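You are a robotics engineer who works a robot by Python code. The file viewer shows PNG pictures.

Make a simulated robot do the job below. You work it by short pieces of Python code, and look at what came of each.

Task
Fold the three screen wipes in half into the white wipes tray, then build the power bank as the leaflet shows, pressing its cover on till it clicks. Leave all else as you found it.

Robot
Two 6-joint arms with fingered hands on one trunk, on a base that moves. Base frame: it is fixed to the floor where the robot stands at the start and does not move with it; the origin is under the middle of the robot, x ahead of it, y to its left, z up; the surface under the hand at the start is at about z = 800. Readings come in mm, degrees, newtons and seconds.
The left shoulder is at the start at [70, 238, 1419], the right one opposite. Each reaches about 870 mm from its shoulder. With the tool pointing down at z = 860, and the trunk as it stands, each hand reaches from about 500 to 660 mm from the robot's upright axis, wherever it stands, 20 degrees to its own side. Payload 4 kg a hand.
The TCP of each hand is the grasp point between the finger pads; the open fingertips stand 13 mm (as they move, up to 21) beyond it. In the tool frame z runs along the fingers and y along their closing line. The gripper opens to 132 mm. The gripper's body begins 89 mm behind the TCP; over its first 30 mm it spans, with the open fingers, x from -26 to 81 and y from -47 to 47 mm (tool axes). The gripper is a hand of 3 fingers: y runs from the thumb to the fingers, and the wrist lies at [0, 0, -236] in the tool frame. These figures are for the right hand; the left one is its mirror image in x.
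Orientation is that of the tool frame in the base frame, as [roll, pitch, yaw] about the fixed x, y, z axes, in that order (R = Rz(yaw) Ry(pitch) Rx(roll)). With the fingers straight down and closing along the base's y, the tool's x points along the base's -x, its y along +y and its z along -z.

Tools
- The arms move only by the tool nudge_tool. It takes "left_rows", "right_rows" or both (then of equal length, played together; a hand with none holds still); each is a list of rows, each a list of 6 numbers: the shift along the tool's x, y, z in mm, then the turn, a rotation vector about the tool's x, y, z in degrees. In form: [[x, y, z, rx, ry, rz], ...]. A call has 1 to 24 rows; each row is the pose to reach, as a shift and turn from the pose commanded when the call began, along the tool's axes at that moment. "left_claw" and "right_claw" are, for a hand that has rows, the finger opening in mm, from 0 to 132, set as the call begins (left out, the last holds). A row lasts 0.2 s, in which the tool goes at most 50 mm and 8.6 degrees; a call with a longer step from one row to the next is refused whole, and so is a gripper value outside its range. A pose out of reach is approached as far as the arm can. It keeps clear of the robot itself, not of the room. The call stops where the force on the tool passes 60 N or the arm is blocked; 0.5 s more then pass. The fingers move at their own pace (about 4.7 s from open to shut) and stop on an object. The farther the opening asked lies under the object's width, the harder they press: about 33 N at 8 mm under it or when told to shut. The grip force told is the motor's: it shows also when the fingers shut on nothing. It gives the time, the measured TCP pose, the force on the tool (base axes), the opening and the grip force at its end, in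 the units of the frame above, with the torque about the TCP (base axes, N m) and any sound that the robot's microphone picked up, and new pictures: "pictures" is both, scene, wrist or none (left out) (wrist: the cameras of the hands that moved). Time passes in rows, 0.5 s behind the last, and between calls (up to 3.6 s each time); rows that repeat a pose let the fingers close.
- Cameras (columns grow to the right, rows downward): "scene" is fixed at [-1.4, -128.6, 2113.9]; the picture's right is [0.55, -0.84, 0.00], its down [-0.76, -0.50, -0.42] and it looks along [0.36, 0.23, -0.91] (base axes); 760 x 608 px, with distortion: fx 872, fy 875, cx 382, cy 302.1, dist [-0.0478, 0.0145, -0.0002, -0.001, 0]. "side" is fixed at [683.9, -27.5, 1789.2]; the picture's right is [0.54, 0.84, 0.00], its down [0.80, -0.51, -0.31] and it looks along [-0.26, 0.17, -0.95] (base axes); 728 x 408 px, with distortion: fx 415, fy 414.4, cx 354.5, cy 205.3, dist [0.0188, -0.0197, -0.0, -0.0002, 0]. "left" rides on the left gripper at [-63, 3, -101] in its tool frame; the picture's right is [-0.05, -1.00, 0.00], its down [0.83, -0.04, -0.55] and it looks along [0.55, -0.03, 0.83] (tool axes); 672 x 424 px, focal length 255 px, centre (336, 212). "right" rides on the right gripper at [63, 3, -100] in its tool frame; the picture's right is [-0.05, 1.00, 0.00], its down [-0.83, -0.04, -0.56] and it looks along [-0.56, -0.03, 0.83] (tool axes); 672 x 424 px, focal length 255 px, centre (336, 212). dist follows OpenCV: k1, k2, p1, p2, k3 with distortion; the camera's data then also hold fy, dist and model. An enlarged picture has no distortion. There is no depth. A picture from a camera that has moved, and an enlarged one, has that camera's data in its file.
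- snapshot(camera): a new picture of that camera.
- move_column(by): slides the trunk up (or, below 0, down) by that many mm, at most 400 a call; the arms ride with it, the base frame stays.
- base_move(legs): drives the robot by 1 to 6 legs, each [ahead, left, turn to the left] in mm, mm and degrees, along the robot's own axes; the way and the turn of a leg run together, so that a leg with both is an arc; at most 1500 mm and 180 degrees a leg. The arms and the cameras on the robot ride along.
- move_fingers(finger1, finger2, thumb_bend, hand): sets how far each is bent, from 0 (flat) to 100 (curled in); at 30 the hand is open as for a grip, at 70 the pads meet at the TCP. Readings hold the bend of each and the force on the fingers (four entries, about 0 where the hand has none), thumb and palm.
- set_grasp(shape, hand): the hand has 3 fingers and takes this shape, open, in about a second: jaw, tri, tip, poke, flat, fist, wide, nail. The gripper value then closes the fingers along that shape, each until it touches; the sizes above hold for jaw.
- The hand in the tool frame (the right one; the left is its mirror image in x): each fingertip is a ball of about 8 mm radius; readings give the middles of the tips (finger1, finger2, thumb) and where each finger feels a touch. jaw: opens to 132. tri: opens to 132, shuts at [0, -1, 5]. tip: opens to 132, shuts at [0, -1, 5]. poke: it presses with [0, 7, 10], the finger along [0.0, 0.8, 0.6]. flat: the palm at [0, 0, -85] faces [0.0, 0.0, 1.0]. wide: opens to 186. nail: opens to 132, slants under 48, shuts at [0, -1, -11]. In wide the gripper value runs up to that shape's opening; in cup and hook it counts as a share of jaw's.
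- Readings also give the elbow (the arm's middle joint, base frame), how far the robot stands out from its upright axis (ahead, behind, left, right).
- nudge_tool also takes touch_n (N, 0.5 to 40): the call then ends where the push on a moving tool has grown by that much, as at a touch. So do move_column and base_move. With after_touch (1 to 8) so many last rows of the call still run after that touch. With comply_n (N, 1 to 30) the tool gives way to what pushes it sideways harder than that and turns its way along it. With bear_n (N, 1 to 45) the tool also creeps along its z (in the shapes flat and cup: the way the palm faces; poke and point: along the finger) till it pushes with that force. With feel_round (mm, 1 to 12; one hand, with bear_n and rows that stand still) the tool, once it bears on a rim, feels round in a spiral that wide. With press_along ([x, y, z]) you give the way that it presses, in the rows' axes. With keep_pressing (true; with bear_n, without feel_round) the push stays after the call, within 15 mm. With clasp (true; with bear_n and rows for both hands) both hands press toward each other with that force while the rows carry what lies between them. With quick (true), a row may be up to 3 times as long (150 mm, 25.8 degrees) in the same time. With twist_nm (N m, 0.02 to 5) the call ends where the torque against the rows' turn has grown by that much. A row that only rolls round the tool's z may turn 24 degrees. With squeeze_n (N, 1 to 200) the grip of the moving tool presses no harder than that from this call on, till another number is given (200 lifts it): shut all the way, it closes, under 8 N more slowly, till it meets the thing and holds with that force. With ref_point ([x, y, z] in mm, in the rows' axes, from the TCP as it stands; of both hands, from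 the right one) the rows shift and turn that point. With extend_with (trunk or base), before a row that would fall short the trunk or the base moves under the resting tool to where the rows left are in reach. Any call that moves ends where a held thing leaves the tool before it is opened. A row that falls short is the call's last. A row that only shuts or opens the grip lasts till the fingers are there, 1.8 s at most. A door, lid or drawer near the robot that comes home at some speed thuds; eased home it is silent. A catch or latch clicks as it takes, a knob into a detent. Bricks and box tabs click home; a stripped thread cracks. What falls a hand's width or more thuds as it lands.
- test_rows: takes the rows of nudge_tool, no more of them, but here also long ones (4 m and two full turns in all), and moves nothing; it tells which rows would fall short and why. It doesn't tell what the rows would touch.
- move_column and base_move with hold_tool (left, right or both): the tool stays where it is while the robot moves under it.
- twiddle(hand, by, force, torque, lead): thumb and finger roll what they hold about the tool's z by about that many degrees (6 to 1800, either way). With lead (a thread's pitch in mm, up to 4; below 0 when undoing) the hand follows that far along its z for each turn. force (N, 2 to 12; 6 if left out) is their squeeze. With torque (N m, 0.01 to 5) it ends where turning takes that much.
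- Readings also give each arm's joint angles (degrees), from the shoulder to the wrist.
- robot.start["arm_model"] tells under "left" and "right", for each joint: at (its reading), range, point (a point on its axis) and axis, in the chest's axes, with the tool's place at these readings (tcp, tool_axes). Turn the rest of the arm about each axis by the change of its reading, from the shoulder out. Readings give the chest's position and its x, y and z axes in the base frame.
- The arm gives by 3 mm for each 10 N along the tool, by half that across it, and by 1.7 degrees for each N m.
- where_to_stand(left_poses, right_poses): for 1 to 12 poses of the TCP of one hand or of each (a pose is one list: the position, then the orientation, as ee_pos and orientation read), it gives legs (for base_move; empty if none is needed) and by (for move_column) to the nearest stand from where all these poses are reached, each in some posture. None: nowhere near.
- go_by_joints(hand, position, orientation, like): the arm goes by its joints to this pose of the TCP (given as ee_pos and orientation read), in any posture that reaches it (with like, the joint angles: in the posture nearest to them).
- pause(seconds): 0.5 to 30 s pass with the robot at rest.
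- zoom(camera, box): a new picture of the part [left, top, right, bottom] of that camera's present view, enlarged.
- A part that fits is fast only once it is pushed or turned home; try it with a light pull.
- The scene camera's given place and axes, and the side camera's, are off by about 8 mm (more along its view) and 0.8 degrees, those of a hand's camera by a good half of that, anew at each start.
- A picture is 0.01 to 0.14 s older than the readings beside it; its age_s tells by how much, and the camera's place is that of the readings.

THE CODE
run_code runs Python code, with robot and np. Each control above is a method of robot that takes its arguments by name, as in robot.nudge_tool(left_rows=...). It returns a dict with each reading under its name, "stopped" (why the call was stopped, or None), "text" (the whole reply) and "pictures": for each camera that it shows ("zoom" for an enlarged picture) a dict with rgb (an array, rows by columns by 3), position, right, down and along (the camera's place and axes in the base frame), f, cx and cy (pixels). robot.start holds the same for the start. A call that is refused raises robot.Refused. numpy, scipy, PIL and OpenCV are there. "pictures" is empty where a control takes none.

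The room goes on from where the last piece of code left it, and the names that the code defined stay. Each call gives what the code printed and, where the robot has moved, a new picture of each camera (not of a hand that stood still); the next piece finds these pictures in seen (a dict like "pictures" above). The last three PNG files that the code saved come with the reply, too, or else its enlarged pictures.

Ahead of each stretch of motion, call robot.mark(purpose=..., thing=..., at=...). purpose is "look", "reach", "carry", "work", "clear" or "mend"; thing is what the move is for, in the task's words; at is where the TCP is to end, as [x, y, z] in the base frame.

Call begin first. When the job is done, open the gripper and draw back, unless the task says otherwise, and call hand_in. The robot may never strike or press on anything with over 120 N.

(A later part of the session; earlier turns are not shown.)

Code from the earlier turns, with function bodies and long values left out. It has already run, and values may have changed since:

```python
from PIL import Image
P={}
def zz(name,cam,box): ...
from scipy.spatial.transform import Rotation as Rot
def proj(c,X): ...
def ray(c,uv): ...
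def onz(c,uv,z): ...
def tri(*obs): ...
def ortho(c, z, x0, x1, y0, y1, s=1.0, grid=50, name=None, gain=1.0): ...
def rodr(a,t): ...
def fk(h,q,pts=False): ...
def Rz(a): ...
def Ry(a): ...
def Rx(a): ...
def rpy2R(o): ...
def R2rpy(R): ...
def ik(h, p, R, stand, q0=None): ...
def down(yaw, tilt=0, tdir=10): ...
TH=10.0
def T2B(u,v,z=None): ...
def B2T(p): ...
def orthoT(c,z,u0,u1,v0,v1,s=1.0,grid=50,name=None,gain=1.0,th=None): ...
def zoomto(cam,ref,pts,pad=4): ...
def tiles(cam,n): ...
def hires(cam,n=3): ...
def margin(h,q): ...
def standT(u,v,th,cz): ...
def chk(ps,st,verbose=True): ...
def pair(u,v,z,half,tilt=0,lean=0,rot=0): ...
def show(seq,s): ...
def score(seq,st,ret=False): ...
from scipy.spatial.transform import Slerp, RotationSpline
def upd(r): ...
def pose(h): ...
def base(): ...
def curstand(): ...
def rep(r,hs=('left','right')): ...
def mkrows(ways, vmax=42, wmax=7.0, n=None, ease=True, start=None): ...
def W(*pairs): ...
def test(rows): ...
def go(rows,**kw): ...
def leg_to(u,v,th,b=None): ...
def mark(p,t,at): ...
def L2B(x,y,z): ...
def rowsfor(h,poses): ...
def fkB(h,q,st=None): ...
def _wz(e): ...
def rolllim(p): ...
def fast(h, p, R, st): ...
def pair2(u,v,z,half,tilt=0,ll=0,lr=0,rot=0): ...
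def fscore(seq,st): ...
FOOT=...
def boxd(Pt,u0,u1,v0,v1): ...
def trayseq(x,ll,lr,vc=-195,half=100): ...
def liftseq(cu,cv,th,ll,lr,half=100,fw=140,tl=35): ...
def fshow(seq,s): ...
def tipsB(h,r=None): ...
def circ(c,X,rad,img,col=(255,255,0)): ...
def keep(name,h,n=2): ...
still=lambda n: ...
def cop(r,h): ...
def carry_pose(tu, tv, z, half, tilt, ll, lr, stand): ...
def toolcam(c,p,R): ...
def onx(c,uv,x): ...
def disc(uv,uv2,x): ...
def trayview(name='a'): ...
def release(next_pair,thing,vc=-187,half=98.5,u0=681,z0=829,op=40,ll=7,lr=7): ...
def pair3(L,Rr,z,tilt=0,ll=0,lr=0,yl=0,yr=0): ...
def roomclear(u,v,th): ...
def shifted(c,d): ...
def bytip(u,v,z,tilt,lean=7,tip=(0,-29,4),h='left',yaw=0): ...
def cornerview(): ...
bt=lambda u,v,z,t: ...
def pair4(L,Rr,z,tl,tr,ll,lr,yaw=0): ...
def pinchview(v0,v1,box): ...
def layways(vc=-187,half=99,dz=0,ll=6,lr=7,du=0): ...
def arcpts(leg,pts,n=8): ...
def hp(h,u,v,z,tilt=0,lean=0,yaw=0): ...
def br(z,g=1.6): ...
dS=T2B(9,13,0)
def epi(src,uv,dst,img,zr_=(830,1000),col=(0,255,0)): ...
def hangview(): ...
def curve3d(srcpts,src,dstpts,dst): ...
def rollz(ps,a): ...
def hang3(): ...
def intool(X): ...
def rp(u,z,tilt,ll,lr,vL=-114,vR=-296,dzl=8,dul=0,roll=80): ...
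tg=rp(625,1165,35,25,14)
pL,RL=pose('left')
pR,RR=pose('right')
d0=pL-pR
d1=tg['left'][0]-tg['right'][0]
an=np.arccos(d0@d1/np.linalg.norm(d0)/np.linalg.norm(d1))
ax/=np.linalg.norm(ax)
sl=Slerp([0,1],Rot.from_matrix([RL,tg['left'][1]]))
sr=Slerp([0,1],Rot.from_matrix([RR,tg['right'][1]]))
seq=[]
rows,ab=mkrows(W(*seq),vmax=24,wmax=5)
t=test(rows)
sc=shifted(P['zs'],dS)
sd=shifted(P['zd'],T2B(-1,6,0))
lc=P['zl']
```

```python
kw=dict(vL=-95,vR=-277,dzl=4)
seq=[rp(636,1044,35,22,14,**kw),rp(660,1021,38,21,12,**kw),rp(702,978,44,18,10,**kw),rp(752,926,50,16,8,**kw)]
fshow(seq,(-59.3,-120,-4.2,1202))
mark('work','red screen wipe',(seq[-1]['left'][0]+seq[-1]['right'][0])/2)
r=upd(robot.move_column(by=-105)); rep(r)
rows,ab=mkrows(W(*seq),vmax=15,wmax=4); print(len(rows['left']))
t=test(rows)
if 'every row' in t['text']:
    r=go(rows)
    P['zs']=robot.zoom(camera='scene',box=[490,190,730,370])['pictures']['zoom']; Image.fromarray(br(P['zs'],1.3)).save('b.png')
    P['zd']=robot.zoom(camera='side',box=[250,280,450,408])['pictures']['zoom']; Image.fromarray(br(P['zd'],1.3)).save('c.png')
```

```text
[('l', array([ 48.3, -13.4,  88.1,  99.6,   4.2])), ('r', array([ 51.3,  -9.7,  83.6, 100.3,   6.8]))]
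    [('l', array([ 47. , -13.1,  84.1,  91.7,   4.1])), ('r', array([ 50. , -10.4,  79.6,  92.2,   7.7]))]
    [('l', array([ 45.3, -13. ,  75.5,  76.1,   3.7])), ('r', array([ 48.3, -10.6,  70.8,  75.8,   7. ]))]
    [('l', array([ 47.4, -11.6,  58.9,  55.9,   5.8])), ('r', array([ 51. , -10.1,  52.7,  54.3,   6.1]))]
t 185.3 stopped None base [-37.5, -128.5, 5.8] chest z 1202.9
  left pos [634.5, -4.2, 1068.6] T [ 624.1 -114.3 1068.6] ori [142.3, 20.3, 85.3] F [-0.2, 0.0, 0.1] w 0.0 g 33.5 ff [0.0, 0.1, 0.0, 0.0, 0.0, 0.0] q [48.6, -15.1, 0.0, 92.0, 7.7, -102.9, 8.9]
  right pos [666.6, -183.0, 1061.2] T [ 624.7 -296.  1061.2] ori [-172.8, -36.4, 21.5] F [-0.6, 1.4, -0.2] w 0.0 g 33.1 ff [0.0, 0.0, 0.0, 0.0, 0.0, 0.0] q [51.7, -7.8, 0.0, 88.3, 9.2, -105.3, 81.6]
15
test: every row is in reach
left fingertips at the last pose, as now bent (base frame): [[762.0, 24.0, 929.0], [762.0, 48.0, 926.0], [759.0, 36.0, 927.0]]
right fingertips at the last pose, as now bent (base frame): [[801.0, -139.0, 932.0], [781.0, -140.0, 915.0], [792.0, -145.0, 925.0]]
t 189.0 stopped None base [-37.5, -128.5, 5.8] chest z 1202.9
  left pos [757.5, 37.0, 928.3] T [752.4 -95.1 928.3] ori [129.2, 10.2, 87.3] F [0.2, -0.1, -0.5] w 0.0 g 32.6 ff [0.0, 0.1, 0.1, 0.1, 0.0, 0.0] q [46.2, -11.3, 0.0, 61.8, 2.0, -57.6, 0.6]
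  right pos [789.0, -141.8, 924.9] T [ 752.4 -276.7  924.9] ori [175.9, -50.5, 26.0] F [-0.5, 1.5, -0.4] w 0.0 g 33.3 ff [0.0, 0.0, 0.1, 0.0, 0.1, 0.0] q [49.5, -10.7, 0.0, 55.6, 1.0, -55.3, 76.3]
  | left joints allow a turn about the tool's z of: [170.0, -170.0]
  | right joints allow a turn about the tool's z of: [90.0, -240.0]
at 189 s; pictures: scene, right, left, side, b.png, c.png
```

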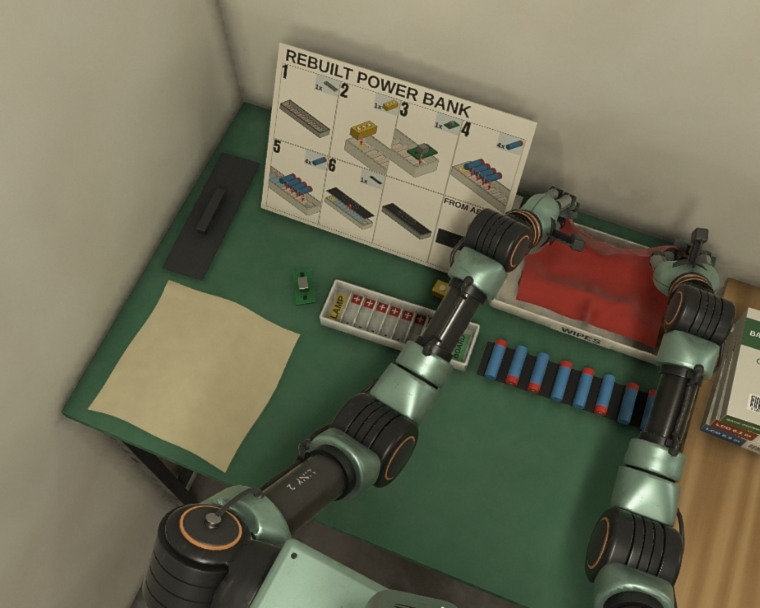

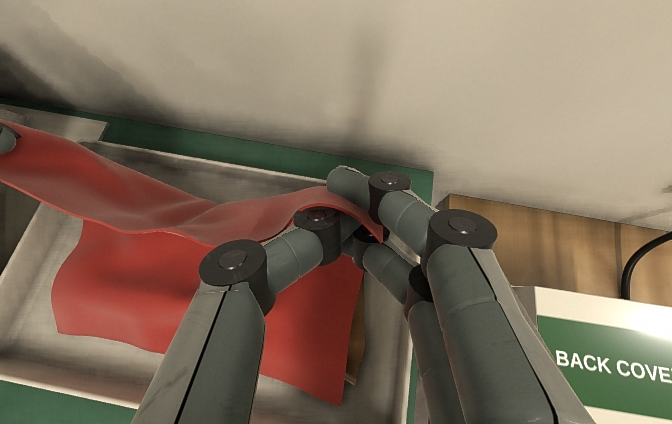

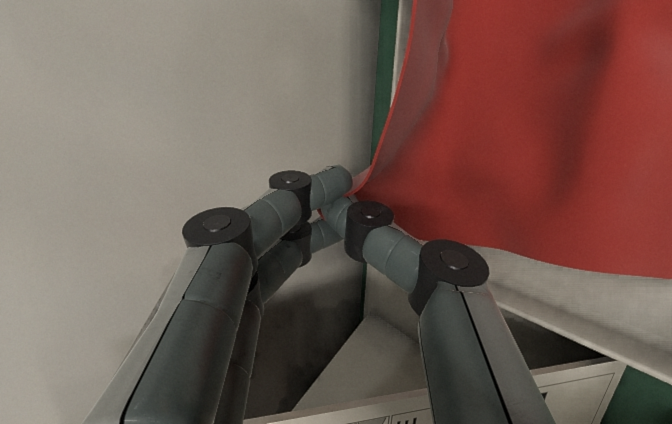

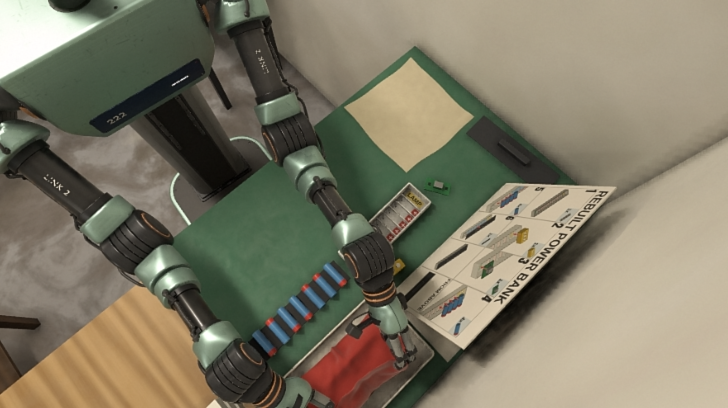

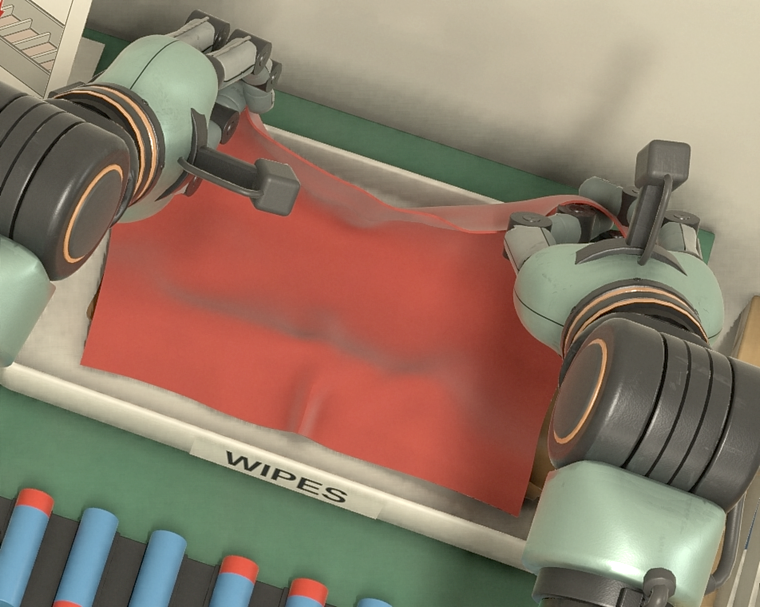

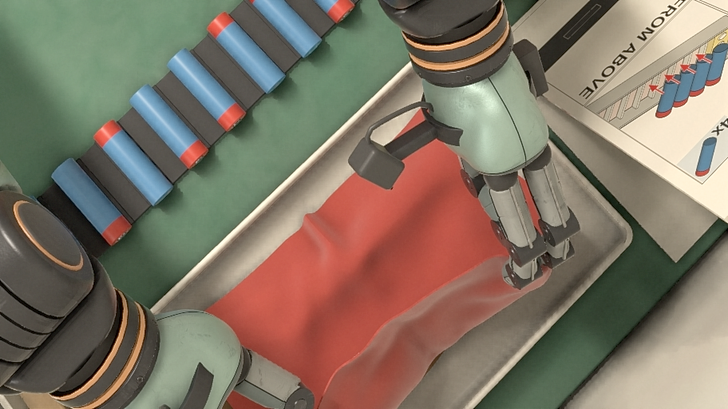

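```python
sc=shifted(P['zs'],dS); sd=shifted(P['zd'],T2B(-1,6,0)); rc=seen['right']
for z in [805,812]:
    print(z,'BL',B2T(onz(sc,(80,363),z)),B2T(onz(rc,(59,332),z)),'BR',B2T(onz(sc,(516,515),z)),B2T(onz(rc,(340,405),z)),'mid',B2T(onz(sd,(300,222),z)))
print(B2T(tri((sc,(80,363)),(rc,(59,332)))[0]),B2T(tri((sc,(516,515)),(rc,(340,405)))[0]))
Image.fromarray(np.vstack([orthoT(sd,808,600,840,-380,0,2.2,gain=1.15),orthoT(sc,808,600,840,-380,0,2.2,gain=1.15)])).save('a.png')
```

```text
805 BL [642.5 -72.8 805. ] [639.3 -65.7 805. ] BR [ 649.3 -309.5  805. ] [ 632.4 -303.2  805. ] mid [ 641.9 -190.2  805. ]
812 BL [639.  -73.1 812. ] [641.5 -72.3 812. ] BR [ 645.8 -308.4  812. ] [ 634.8 -302.6  812. ] mid [ 642.1 -189.9  812. ]
[640.5 -72.3 810.8] [ 639.2 -304.   825. ]
at 189 s; pictures: a.png
```

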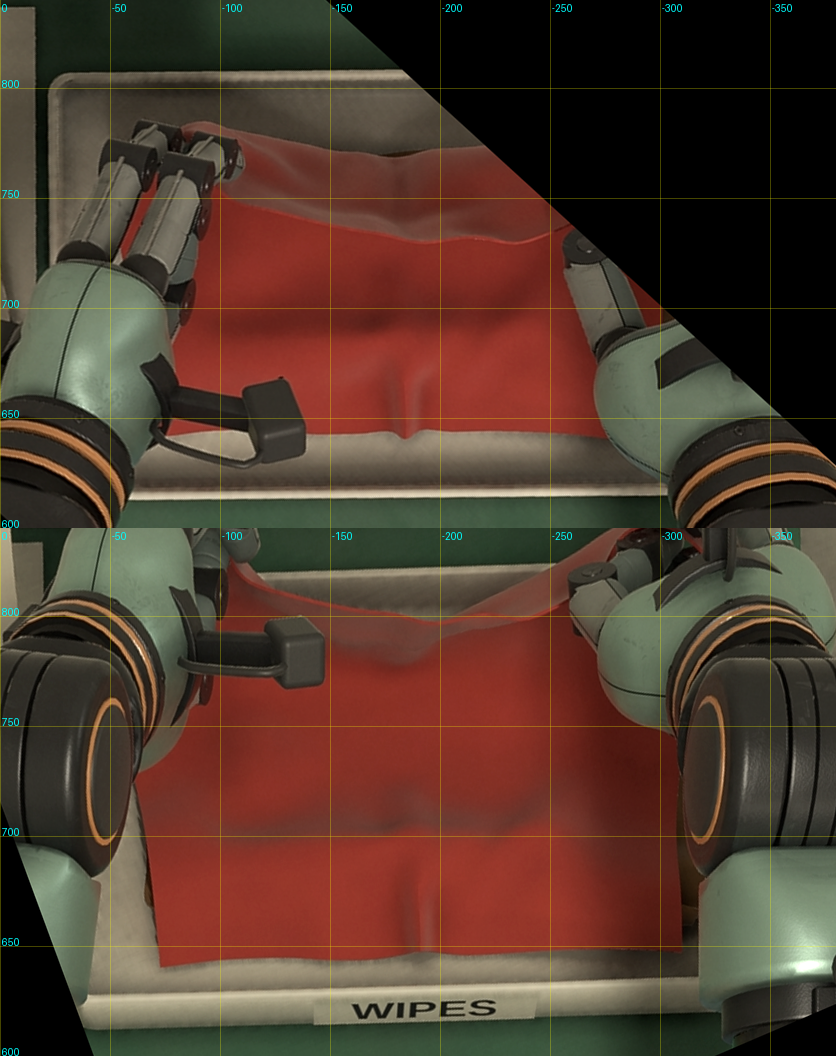

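```python
def rq(uL,zL,tL,uR,zR,tR,vL=-93,vR=-279,ll=17,lr=8,roll=80):
    return {'left':hp('left',uL,vL,zL,tL,ll,0),'right':rollz(hp('right',uR,vR,zR,tR,lr,0),roll)}
seq=[rq(742,904,46,742,901,47,vL=-94,vR=-278),rq(708,874,37,709,870,42),rq(667,847,26,670,841,36)]
fshow(seq,(-59.3,-120,-4.2,1202.9))
mark('work','red screen wipe',(seq[-1]['left'][0]+seq[-1]['right'][0])/2)
rows,ab=mkrows(W(*seq),vmax=14,wmax=4); print(len(rows['left']))
t=test(rows)
if 'every row' in t['text']:
    r=go(rows)
    P['zs']=robot.zoom(camera='scene',box=[490,190,730,370])['pictures']['zoom']; Image.fromarray(br(P['zs'],1.3)).save('b.png')
    P['zd']=robot.zoom(camera='side',box=[250,280,450,408])['pictures']['zoom']; Image.fromarray(br(P['zd'],1.3)).save('c.png')
```

```text
[('l', array([ 46.8, -10.8,  57.2,  57.4,   6.3])), ('r', array([49.9, -9.9, 51.8, 55.2,  5.7]))]
    [('l', array([ 44.8, -11. ,  59.7,  66.5,   5.5])), ('r', array([ 44.6, -10.2,  58.2,  61.4,   6.3]))]
    [('l', array([ 43.6, -11.2,  60.8,  77. ,   5.1])), ('r', array([ 39.5, -10.6,  64.6,  68.7,   4.4]))]
10
test: every row is in reach
left fingertips at the last pose, as now bent (base frame): [[677.0, 11.0, 847.0], [676.0, 35.0, 841.0], [674.0, 23.0, 844.0]]
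right fingertips at the last pose, as now bent (base frame): [[721.0, -156.0, 845.0], [698.0, -157.0, 834.0], [711.0, -161.0, 841.0]]
t 191.8 stopped None base [-37.5, -128.5, 5.8] chest z 1202.9
  left pos [673.4, 23.7, 847.0] T [667.3 -93.6 847. ] ori [152.5, 15.3, 92.4] F [0.0, 0.2, 0.1] w 0.0 g 33.7 ff [0.0, 0.1, 0.1, 0.1, 0.0, 0.1] q [41.8, -11.1, 0.0, 64.6, 4.4, -78.1, 6.0]
  right pos [709.0, -158.1, 841.0] T [ 670.8 -278.8  841. ] ori [-179.6, -36.7, 22.4] F [0.0, 1.2, -0.4] w 0.0 g 32.7 ff [0.0, 0.1, 0.1, 0.1, 0.0, 0.0] q [38.6, -11.4, 0.0, 66.7, -1.2, -69.6, 77.5]
  | left joints allow a turn about the tool's z of: [170.0, -160.0]
  | right joints allow a turn about the tool's z of: [90.0, -250.0]
at 192 s; pictures: scene, right, left, side, b.png, c.png
```

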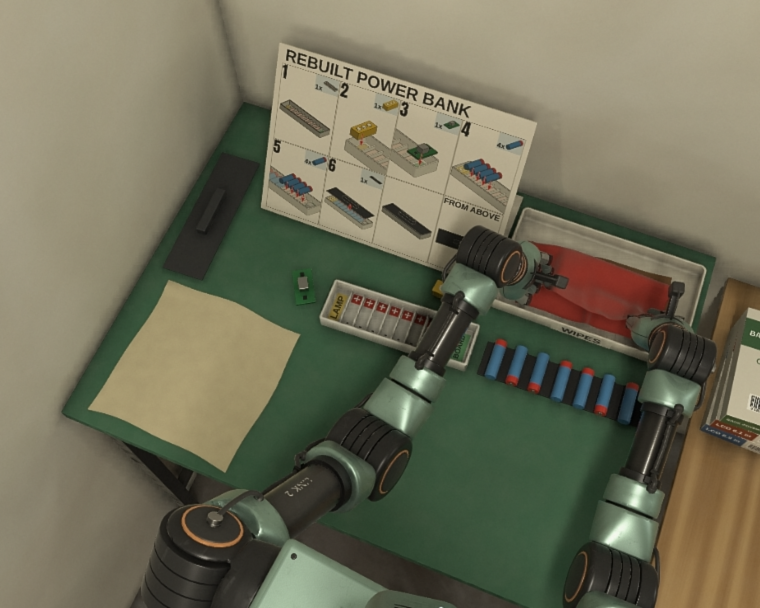

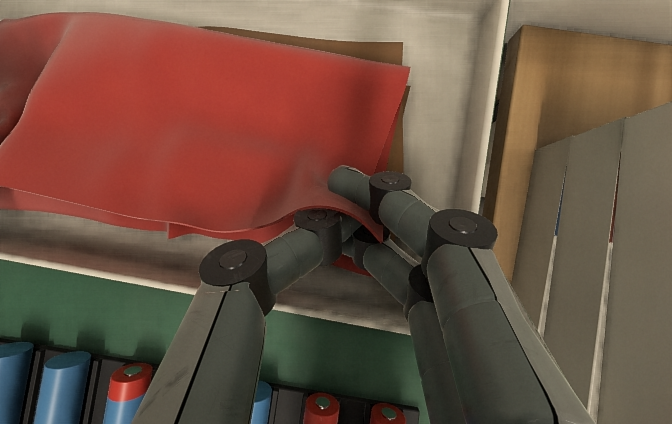

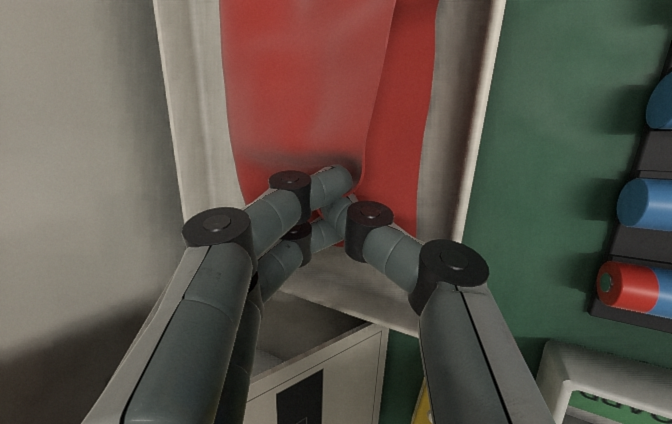

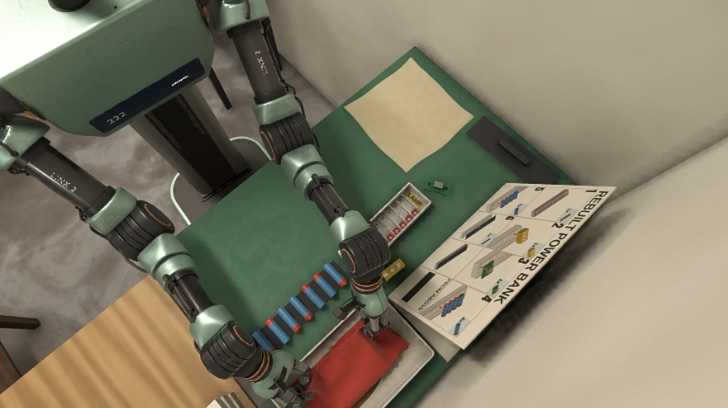

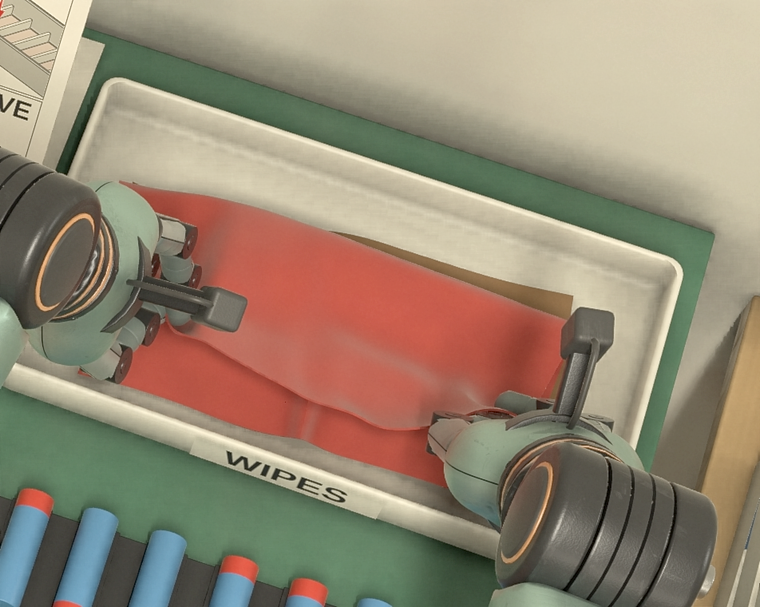

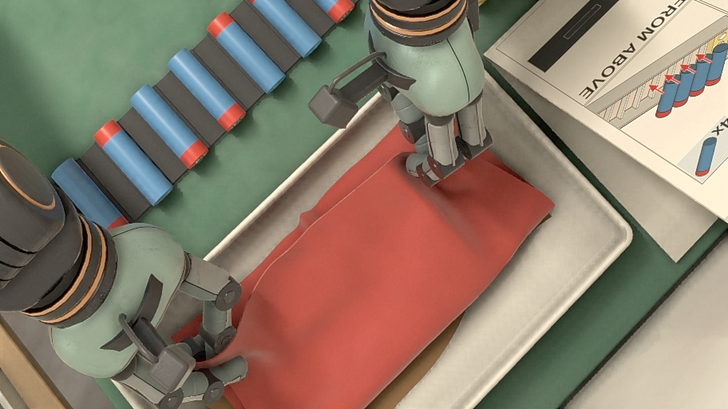

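```python
sc=shifted(P['zs'],dS); sd=shifted(P['zd'],T2B(-1,6,0))
Image.fromarray(np.vstack([orthoT(sd,820,600,840,-380,0,2.2,gain=1.15),orthoT(sc,820,600,840,-380,0,2.2,gain=1.15)])).save('a.png')
z=robot.zoom(camera='left',box=[230,120,470,300])['pictures']['zoom']; Image.fromarray(br(z,1.6)).save('b.png')
z=robot.zoom(camera='side',box=[340,295,420,355])['pictures']['zoom']; Image.fromarray(br(z,1.4)).save('c.png')
```

```text
at 192 s; pictures: a.png, b.png, c.png
```

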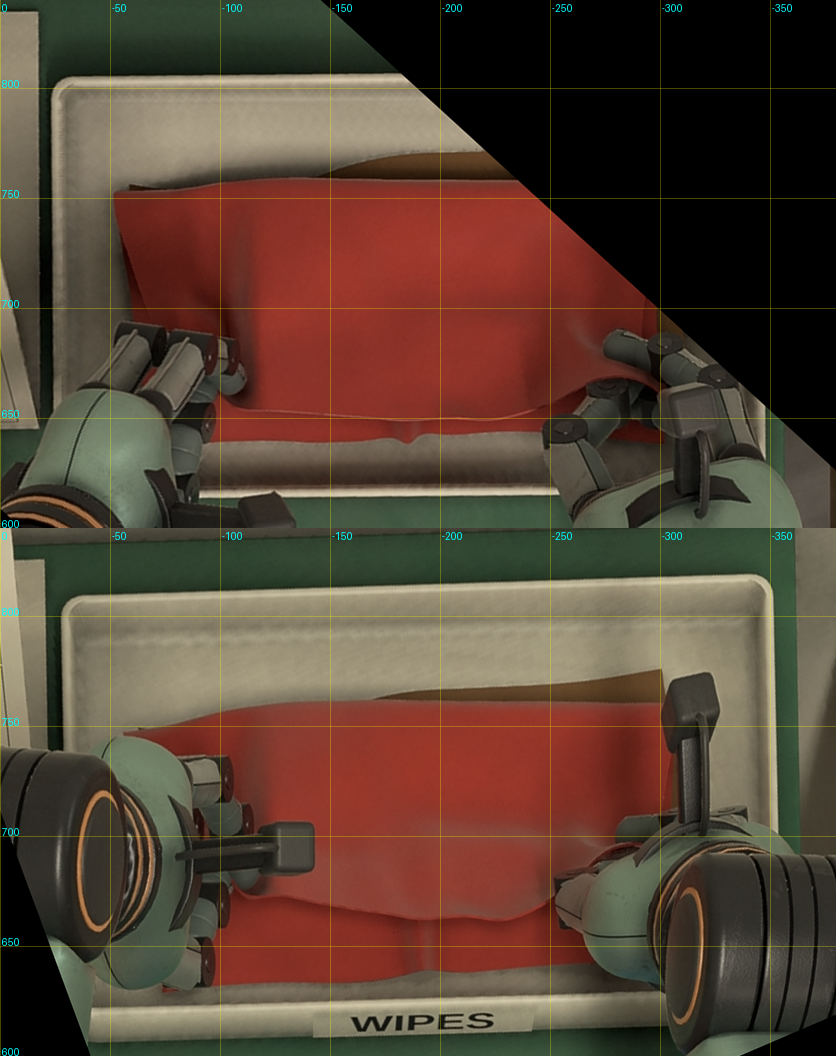

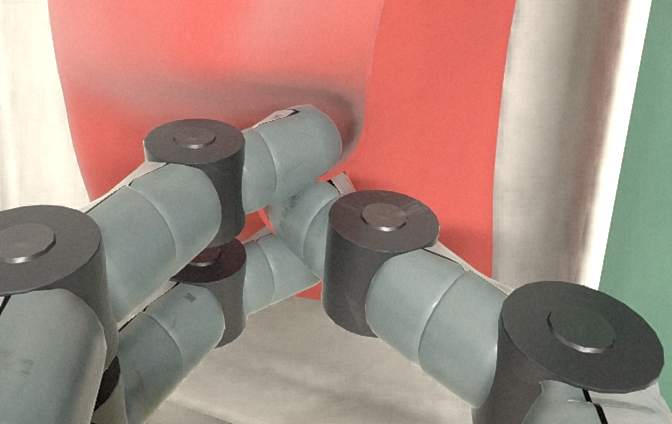

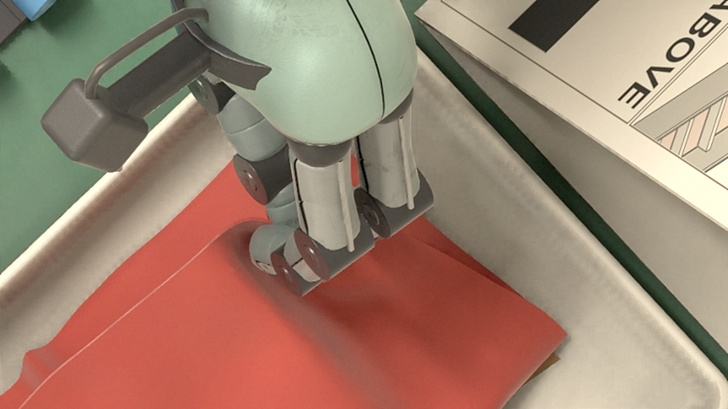

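```python
z1=robot.zoom(camera='side',box=[310,40,510,190])['pictures']['zoom']; z2=robot.zoom(camera='scene',box=[50,250,350,490])['pictures']['zoom']
P['cr_side']=z1;P['cr_scene']=z2
Image.fromarray(np.hstack([orthoT(z1,802,160,500,200,540,2,gain=1.2),orthoT(z2,802,160,500,200,540,2,gain=1.2)])).save('a.png')
print(FOOT.shape, FOOT.min(0),FOOT.max(0))
```

```text
(82, 2) [-250. -208.] [250. 208.]
at 192 s; pictures: a.png
```

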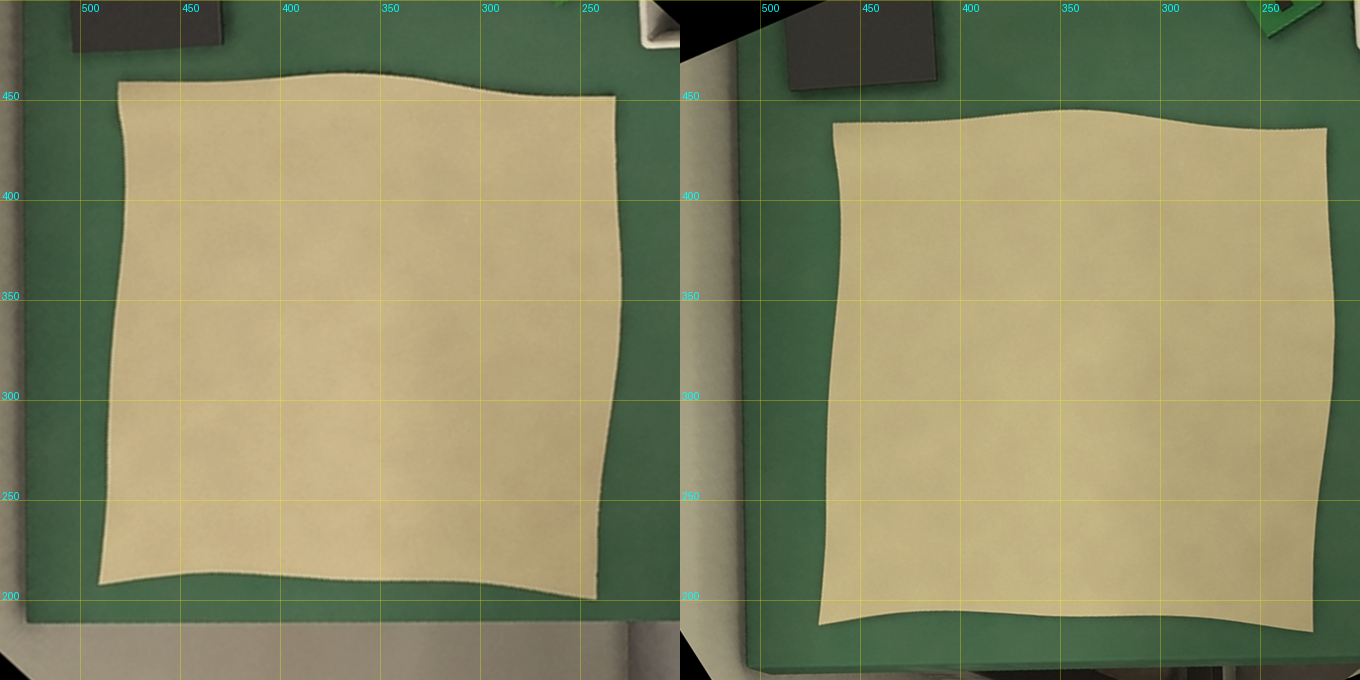

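```python
def cp(z,ll,lr,du=3,tl=None,tr=None,yaw=2):
    f=lambda l: l*0.17
    return pair4((333+du,456),(326.5+du,267),z,f(ll) if tl is None else tl,f(lr) if tr is None else tr,ll,lr,yaw)
best=[]
for u in range(-270,-150,10):
  for v in range(40,240,10):
    for th in range(6,40,2):
      rc_=roomclear(u,v,th)
      if rc_<18: continue
      for cz in [1140,1170,1202]:
        st=standT(u,v,th,cz)
        for ll,lr in [(2,8),(2,12),(2,16),(4,8),(4,12),(0,8),(0,12),(2,4)]:
            s=fscore([cp(815,ll,lr),cp(860,ll,lr)],st)
            best.append((s,u,v,th,cz,ll,lr,rc_))
import collections
bb=collections.defaultdict(list)
for b in best: bb[(b[5],b[6],b[4])].append(b)
for k in sorted(bb): print(k,np.round(max(bb[k]),1))
```

```text
(0, 8, 1140) [  -3.3 -230.    60.    30.  1140.     0.     8.    25.5]
(0, 8, 1170) [  -2.3 -230.    90.    28.  1170.     0.     8.    23.4]
(0, 8, 1202) [  -1.6 -230.   130.    26.  1202.     0.     8.    24.6]
(0, 12, 1140) [  -2.7 -230.    70.    28.  1140.     0.    12.    23.6]
(0, 12, 1170) [  -1.6 -230.    90.    28.  1170.     0.    12.    23.4]
(0, 12, 1202) [  -0.5 -230.   130.    26.  1202.     0.    12.    24.6]
(2, 4, 1140) [  -3.5 -230.    50.    30.  1140.     2.     4.    27.2]
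(2, 4, 1170) [  -2.9 -230.    90.    28.  1170.     2.     4.    23.4]
(2, 4, 1202) [  -1.8 -230.   110.    28.  1202.     2.     4.    23.4]
(2, 8, 1140) [  -3.3 -230.    60.    30.  1140.     2.     8.    25.5]
(2, 8, 1170) [  -2.3 -230.    90.    28.  1170.     2.     8.    23.4]
(2, 8, 1202) [  -1.5 -230.   120.    28.  1202.     2.     8.    23.4]
(2, 12, 1140) [  -2.7 -230.    70.    28.  1140.     2.    12.    23.6]
(2, 12, 1170) [  -1.6 -230.    90.    28.  1170.     2.    12.    23.4]
(2, 12, 1202) [  -0.5 -230.   130.    26.  1202.     2.    12.    24.6]
(2, 16, 1140) [  -1.9 -230.    70.    28.  1140.     2.    16.    23.6]
(2, 16, 1170) [  -1.2 -230.   110.    26.  1170.     2.    16.    24.6]
(2, 16, 1202) [   0.2 -240.   180.    20.  1202.     2.    16.    18.9]
(4, 8, 1140) [  -3.3 -230.    60.    30.  1140.     4.     8.    25.5]
(4, 8, 1170) [  -2.3 -230.    90.    28.  1170.     4.     8.    23.4]
(4, 8, 1202) [  -1.5 -230.   120.    28.  1202.     4.     8.    23.4]
(4, 12, 1140) [  -2.7 -230.    70.    28.  1140.     4.    12.    23.6]
(4, 12, 1170) [  -1.6 -230.    90.    28.  1170.     4.    12.    23.4]
(4, 12, 1202) [  -0.5 -230.   130.    26.  1202.     4.    12.    24.6]
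at 192 s; pictures: none, as the robot has not moved
```

```python
fshow([cp(815,2,17),cp(860,2,17)],(-230,111,25.3,1202))
best=[]
for u in range(-250,-190,5):
  for v in range(90,260,10):
    for th in range(6,34,2):
      rc_=roomclear(u,v,th)
      if rc_<18: continue
      for cz in [1202,1230,1260,1290]:
        st=standT(u,v,th,cz)
        for ll,lr in [(2,8),(2,12),(2,16),(2,20)]:
            s=fscore([cp(815,ll,lr),cp(850,ll,lr)],st)
            best.append((s,u,v,th,cz,ll,lr,rc_))
bb=collections.defaultdict(list)
for b in best: bb[(b[5],b[6],b[4])].append(b)
for k in sorted(bb):
    b=max(bb[k]); print(k,np.round(b,1)); fshow([cp(815,b[5],b[6])],b[1:5])
```

```text
[('l', array([ 61.5, -15.1,  27.4,  89.9,   0.1])), ('r', array([ 26.5, -12.7,  87.9, 104.4,  -1.6]))]
    [('l', array([ 60.9, -15.7,  36.4,  98.4,   1.7])), ('r', array([ 29.7, -13.5,  91.4, 111.1,  -1.4]))]
(2, 8, 1202) [  -0.7 -235.   140.    26.  1202.     2.     8.    19.6]
    [('l', array([ 63.7, -18.4,  22.4,  87.3,  -0.5])), ('r', array([ 28.7, -11.8,  86.1, 110.3,   0.1]))]
(2, 8, 1230) [  -0.3 -235.   160.    24.  1230.     2.     8.    20.9]
    [('l', array([ 58.4, -18.2,  27.1,  86.9,   0.1])), ('r', array([ 26.6, -11.6,  84.1, 106.4,  -0.3]))]
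(2, 8, 1260) [  -0.5 -230.   170.    24.  1260.     2.     8.    25.9]
    [('l', array([ 58.2, -18.6,  21.7,  81.4,  -0.5])), ('r', array([ 23.6, -10.4,  83.3, 102.7,   0. ]))]
(2, 8, 1290) [  -1.2 -230.   180.    22.  1290.     2.     8.    18.5]
    [('l', array([ 57.7, -17.2,  17.5,  76.4,  -0.8])), ('r', array([ 23.1, -11. ,  78.4,  97.4,  -0.8]))]
(2, 12, 1202) [  -0.  -235.   150.    24.  1202.     2.    12.    20.9]
    [('l', array([ 57.7, -17.8,  33.8,  92.7,   1.1])), ('r', array([ 27.2, -11.5,  88. , 108.6,  -0. ]))]
(2, 12, 1230) [   0.1 -235.   160.    24.  1230.     2.    12.    20.9]
    [('l', array([ 58.4, -18.2,  27.1,  86.9,   0.1])), ('r', array([ 24.8,  -9.8,  86.7, 104.9,   0.9]))]
(2, 12, 1260) [  -0.  -235.   180.    22.  1260.     2.    12.    18.5]
    [('l', array([ 55.1, -17.9,  27.8,  84.2,   0.2])), ('r', array([ 23.1,  -9.4,  83.7, 100.6,   0.8]))]
(2, 12, 1290) [  -0.6 -225.   180.    22.  1290.     2.    12.    18.5]
    [('l', array([ 53. , -17.4,  26.1,  80.5,  -0. ])), ('r', array([20.5, -9.7, 82. , 96.3, -0.3]))]
(2, 16, 1202) [   0.9 -235.   150.    24.  1202.     2.    16.    20.9]
    [('l', array([ 57.7, -17.8,  33.8,  92.7,   1.1])), ('r', array([ 25.4,  -9.6,  90.4, 106.8,   1.3]))]
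(2, 16, 1230) [   0.7 -240.   180.    20.  1230.     2.    16.    18.9]
    [('l', array([ 52. , -16.8,  39.4,  92.5,   1.7])), ('r', array([ 24.9, -10.1,  85.8, 102.6,   0.7]))]
(2, 16, 1260) [   0.7 -240.   180.    20.  1260.     2.    16.    18.9]
    [('l', array([ 53.4, -16.1,  31.6,  86. ,   0.8])), ('r', array([23.6, -9.6, 82.2, 97.8,  0.8]))]
(2, 16, 1290) [  -0.2 -215.   160.    24.  1290.     2.    16.    38.5]
    [('l', array([ 53.3, -17.4,  25.7,  80.4,  -0.1])), ('r', array([17.4, -8.8, 85.8, 94.5,  0.5]))]
(2, 20, 1202) [   1.3 -235.   160.    22.  1202.     2.    20.    22.5]
    [('l', array([ 53.8, -17.1,  41.1,  96.1,   1.7])), ('r', array([ 24.2,  -8.9,  91.5, 104.8,   1.6]))]
(2, 20, 1230) [   1.5 -235.   160.    22.  1230.     2.    20.    22.5]
    [('l', array([ 54.2, -16.6,  35.5,  90.8,   1.5])), ('r', array([ 22.6,  -8.5,  88.6, 100.5,   1.5]))]
(2, 20, 1260) [   1.1 -235.   180.    20.  1260.     2.    20.    18.9]
    [('l', array([ 51. , -16.3,  35.8,  88. ,   1.5])), ('r', array([21.1, -8. , 85.2, 96.3,  1.6]))]
(2, 20, 1290) [   0.5 -230.   180.    20.  1290.     2.    20.    18.9]
    [('l', array([ 51.2, -15.7,  30.1,  82.4,   0.5])), ('r', array([19.4, -8. , 82.1, 91.7,  1.3]))]
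at 192 s; pictures: none, as the robot has not moved
```

```python
def cp(z,ll,lr,du=3,tl=None,tr=None,yaw=2,dvl=0,dvr=0):
    f=lambda l: l*0.19
    return pair4((333+du,459+dvl),(326.5+du,261+dvr),z,f(ll) if tl is None else tl,f(lr) if tr is None else tr,ll,lr,yaw)
for st in [(-232,150,24,1202),(-232,145,24.5,1202),(-232,155,23.5,1215),(-230,150,24,1215)]:
    print(st,roomclear(*st[:3])); fshow([cp(815,2,12),cp(850,2,13),cp(885,2,16,du=35,tl=14,tr=14,dvl=-10,dvr=-15)],st)
SC=(-232,150,24)
def atstand(pair,stand):
    # pose now that rides to `pair` when the base drives to `stand`
    b=base(); s=standT(*stand,0); A=Rz(b[2]-s[2]); out={}
    for h,(p,R) in pair.items(): out[h]=(A@(p-np.array([s[0],s[1],0]))+np.array([b[0],b[1],0]),A@R)
    return out
tp=atstand(cp(885,2,16,du=35,tl=14,tr=14,dvl=-10,dvr=-15),SC)
print({h:B2T(tp[h][0]) for h in tp})
leg=leg_to(*SC); print(leg)
for a in arcpts(leg,[tp['left'][0],tp['left'][0]-236*tp['left'][1][:,2],tp['right'][0]]): print(a)
```

```text
(-232, 150, 24, 1202) 23.868643646439295
    [('l', array([ 56.4, -17.6,  36.1,  93.8,   1.6])), ('r', array([ 26.1, -11.1,  89.8, 109.1,  -0. ]))]
    [('l', array([ 56.8, -18.1,  41.7,  99.7,   1.2])), ('r', array([ 28.3, -11.2,  93.2, 114. ,   0. ]))]
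    [('l', array([ 50.7, -20.5,  57.4,  96.1,  -2.3])), ('r', array([ 26.9,  -8.7, 101.2, 109.3,   2.4]))]
(-232, 145, 24.5, 1202) 23.52721959459825
    [('l', array([ 57.7, -17.5,  33.8,  92.7,   1.1])), ('r', array([ 26.2, -11.1,  89.6, 108.9,   0. ]))]
    [('l', array([ 57.8, -18.1,  39.8,  98.9,   1.5])), ('r', array([ 28.3, -11.1,  93.1, 113.8,   0.1]))]
    [('l', array([ 51.4, -20.4,  56.2,  95.6,  -2. ])), ('r', array([ 26.9,  -8.7, 101.1, 109.2,   2.4]))]
(-232, 155, 23.5, 1215) 24.231705401125964
    [('l', array([ 55.5, -17.4,  35.6,  92.3,   1.5])), ('r', array([ 25.2, -10.9,  88.7, 107.2,  -0.1]))]
    [('l', array([ 55.5, -18. ,  41.8,  98.5,   1.1])), ('r', array([ 27.2, -11. ,  92.4, 112.2,   0.4]))]
    [('l', array([ 49.2, -20.5,  57.7,  94.9,  -2.6])), ('r', array([ 25.6,  -8.5, 100.6, 107.4,   2.4]))]
(-230, 150, 24, 1215) 25.868643646439295
    [('l', array([ 55.8, -17.4,  35. ,  92. ,   1.4])), ('r', array([ 25. , -11.1,  89. , 107.2,  -0.4]))]
    [('l', array([ 55.8, -18. ,  41.3,  98.3,   1.2])), ('r', array([ 26.9, -11.2,  92.7, 112.2,   0.1]))]
    [('l', array([ 49.4, -20.4,  57.4,  94.8,  -2.5])), ('r', array([ 25.4,  -8.8, 100.9, 107.5,   2.1]))]
{'left': array([ 610.8, -140.1,  885. ]), 'right': array([ 509.2, -315.9,  885. ])}
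[-125.01443929129813, 298.72278234987, 28.2]
([array([ 611., -140.]), array([ 563., -107.]), array([ 509., -316.])], 33)
([array([597., -61.]), array([547., -31.]), array([ 506., -243.])], 62)
([array([578.,  17.]), array([527.,  44.]), array([ 499., -170.])], 101)
([array([554.,  94.]), array([501., 118.]), array([487., -97.])], 144)
([array([526., 169.]), array([472., 190.]), array([470., -26.])], 143)
([array([493., 243.]), array([438., 260.]), array([449.,  45.])], 115)
([array([456., 314.]), array([399., 327.]), array([424., 113.])], 86)
([array([414., 383.]), array([357., 393.]), array([395., 181.])], 55)
([array([368., 449.]), array([311., 455.]), array([361., 246.])], 24)
at 192 s; pictures: none, as the robot has not moved
```

```python
tpS=pair4((352,456),(350,252),876,7,10,3,15,2)
fshow([tpS],SC+(1202,))
tp=atstand(tpS,SC); print({h:B2T(tp[h][0]) for h in tp})
r0,ab0=mkrows(W(rq(661,847,26,664,840,36)),n=1,ease=False)
st0={h:ab0[h][-1] for h in ab0}
r1,ab1=mkrows(W(rq(658,850,26,659,843,36)),n=5,ease=False,start=st0)
st1={h:ab1[h][-1] for h in ab1}
r2,ab2=mkrows(W(rq(645,884,22,636,880,30,ll=14,lr=9,roll=76),tp),vmax=30,wmax=6.5,start=st1)
rows={h:rowsfor(h,ab0[h]+ab1[h]+ab2[h]) for h in ab0}; print(len(rows['left']))
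t=test(rows) if len(rows['left'])<=24 else None
```

```text
[('l', array([ 54.3, -18.7,  50.7,  99.8,   0.2])), ('r', array([ 27.6,  -9.8,  98.9, 111.5,   1.2]))]
{'left': array([ 600. , -126.3,  876. ]), 'right': array([ 501.9, -305.2,  876. ])}
17
test: every row is in reach
left fingertips at the last pose, as now bent (base frame): [[611.0, -32.0, 872.0], [618.0, -9.0, 872.0], [613.0, -20.0, 873.0]]
right fingertips at the last pose, as now bent (base frame): [[554.0, -202.0, 875.0], [540.0, -224.0, 871.0], [552.0, -215.0, 876.0]]
at 192 s; pictures: scene, side
```

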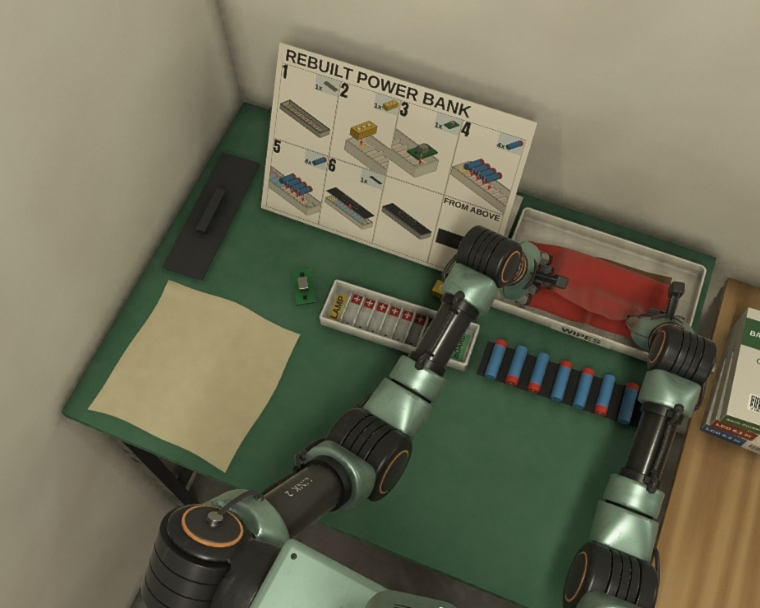

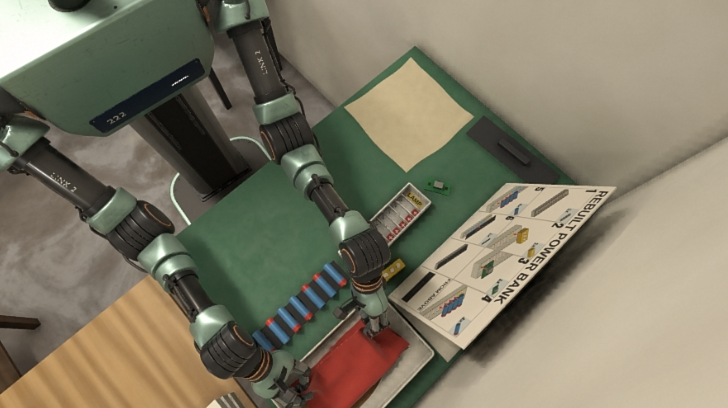

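```python
r2,ab2=mkrows(W(rq(645,890,22,636,888,30,ll=14,lr=9,roll=76)),vmax=20,wmax=6.5,start=st1)
rows={h:rowsfor(h,ab0[h]+ab1[h]+ab2[h]) for h in ab0}; print(len(rows['left']))
mark('clear','red screen wipe',(ab2['left'][-1][0]+ab2['right'][-1][0])/2)
r=go(rows,left_claw=44.5,right_claw=44.5)
P['zs']=robot.zoom(camera='scene',box=[490,190,730,370])['pictures']['zoom']; Image.fromarray(br(P['zs'],1.3)).save('b.png')
P['zd']=robot.zoom(camera='side',box=[250,280,450,408])['pictures']['zoom']; Image.fromarray(br(P['zd'],1.3)).save('c.png')
```

```text
10
t 194.4 stopped None base [-37.5, -128.5, 5.8] chest z 1202.9
  left pos [651.7, 20.7, 890.5] T [645.4 -92.8 890.5] ori [157.6, 12.7, 94.9] F [-0.1, 0.1, 0.0] w 45.5 g 0.1 ff [0.0, 0.0, 0.0, 0.0, 0.0, 0.0] q [44.1, -13.5, 0.0, 70.3, -0.5, -91.0, 9.0]
  right pos [673.7, -165.0, 888.2] T [ 634.8 -279.5  888.2] ori [-179.5, -31.3, 26.5] F [-0.6, 1.1, 0.1] w 45.2 g 0.0 ff [0.0, 0.1, 0.0, 0.0, 0.0, 0.0] q [38.8, -12.0, 0.0, 77.5, -0.8, -86.5, 73.9]
  | left joints allow a turn about the tool's z of: [180.0, -160.0]
  | right joints allow a turn about the tool's z of: [90.0, -240.0]
at 194 s; pictures: scene, right, left, side, b.png, c.png
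```

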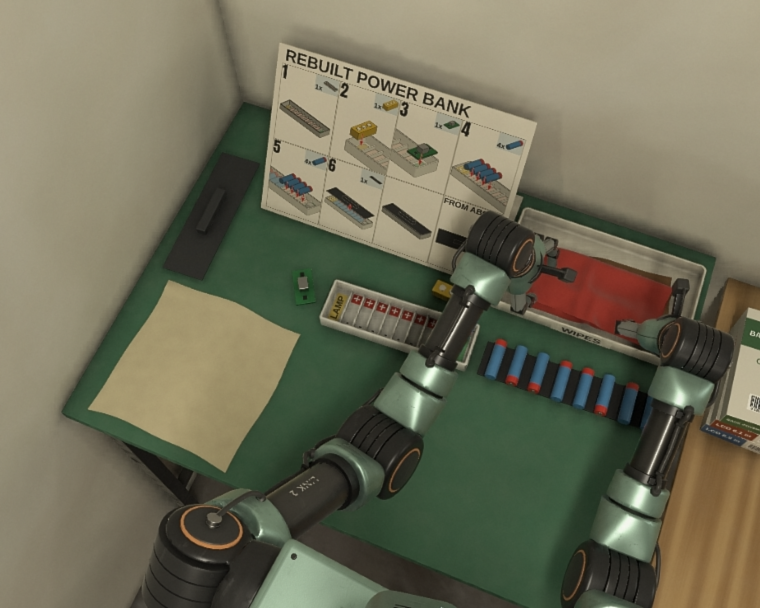

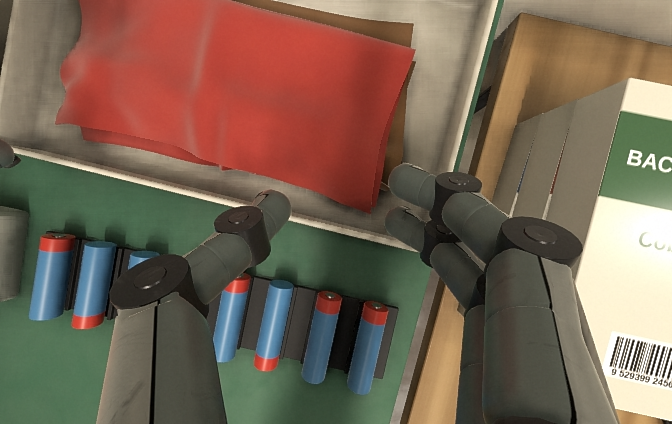

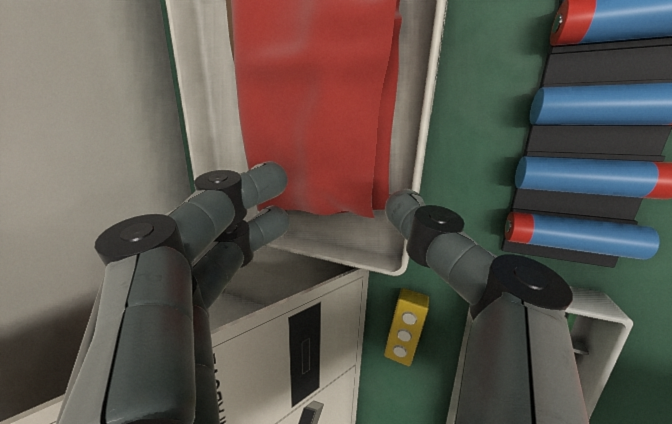

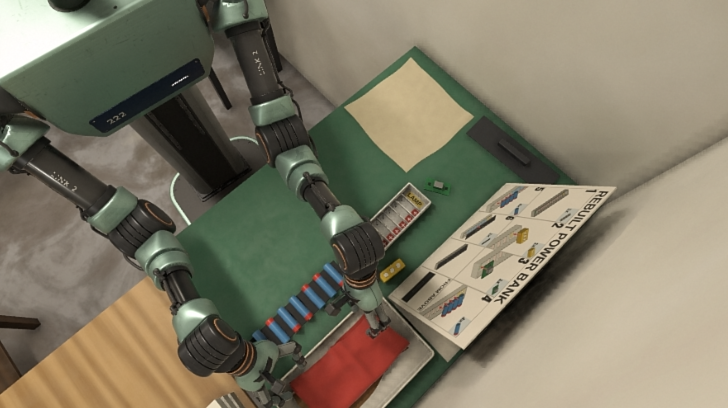

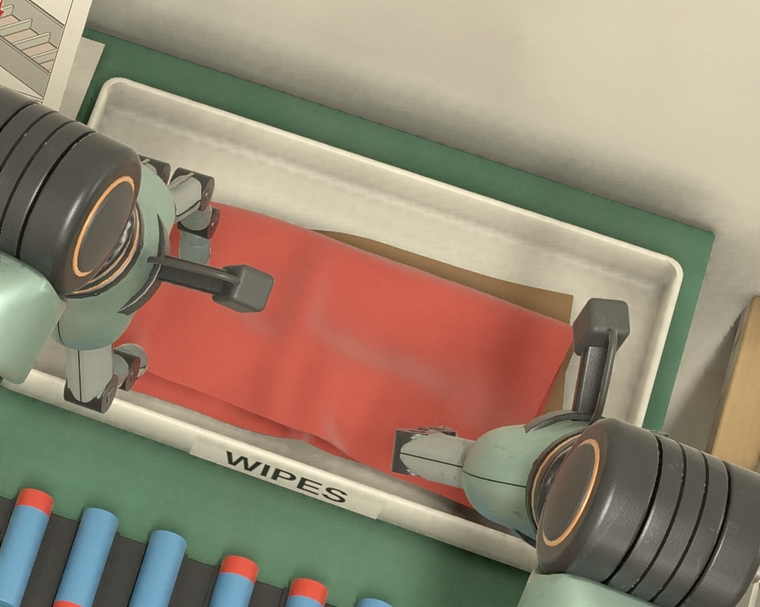

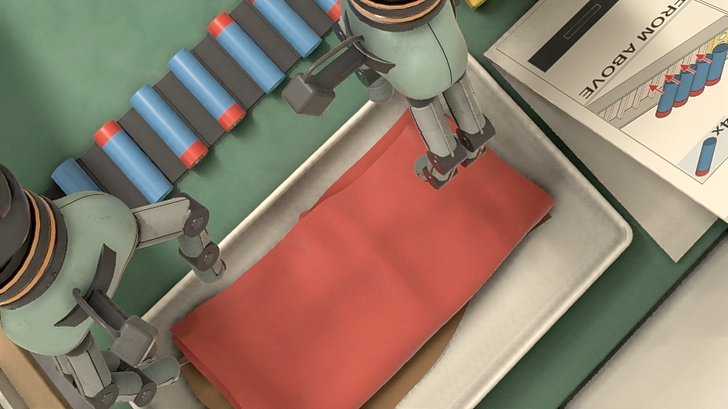

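```python
keep('D1_left','left',3); keep('D1_right','right',3)
tp=atstand(tpS,SC)
rows,ab=mkrows(W(tp),vmax=36,wmax=7); print(len(rows['left']))
mark('reach','cream screen wipe',T2B(330,360,876))
r=go(rows)
keep('D2_left','left',3); keep('D2_right','right',3)
if not r['stopped']:
    r=upd(robot.base_move(legs=[leg_to(*SC)])); rep(r)
    b=base(); print(B2T(b[:2]),b[2]-TH)
```

```text
9
t 197.2 stopped None base [-37.5, -128.5, 5.8] chest z 1202.9
  left pos [612.9, -20.2, 875.9] T [ 600.1 -126.3  875.9] ori [172.7, 3.2, 73.4] F [0.1, 0.2, 0.2] w 45.5 g 0.0 ff [0.1, 0.0, 0.0, 0.0, 0.0, 0.1] q [52.2, -18.7, 0.0, 55.1, -7.4, -101.6, -9.7]
  right pos [548.0, -212.8, 876.6] T [ 502.7 -304.7  876.6] ori [169.9, -14.9, 76.4] F [-0.4, 0.7, 0.1] w 45.2 g 0.0 ff [0.1, 0.0, 0.0, 0.0, 0.0, 0.0] q [27.2, -10.7, 0.0, 100.1, -0.1, -112.2, 24.3]
  | left joints allow a turn about the tool's z of: [160.0, -180.0]
  | right joints allow a turn about the tool's z of: [140.0, -190.0]
t 199.8 stopped None base [-247.9, 98.4, 33.7] chest z 1202.9
  left pos [269.9, 504.1, 876.1] T [353.3 449.6 876.1] ori [172.7, 3.2, 101.6] F [0.2, 0.2, 0.1] w 45.5 g 0.0 ff [0.1, 0.1, 0.0, 0.0, 0.0, 0.0] q [52.2, -18.7, 0.0, 55.1, -7.4, -101.6, -9.8]
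  right pos [303.6, 303.8, 877.0] T [351.7 246.5 877. ] ori [169.9, -14.9, 104.5] F [-0.5, 0.5, 0.1] w 45.2 g 0.0 ff [0.1, 0.0, 0.0, 0.0, 0.0, 0.0] q [27.2, -10.8, 0.0, 100.1, -0.1, -112.2, 24.3]
[-227.  140.    0.] 23.700000000000003
at 200 s; pictures: scene, right, left, side, 684_zoom.png, 685_zoom.png, 686_zoom.png
```

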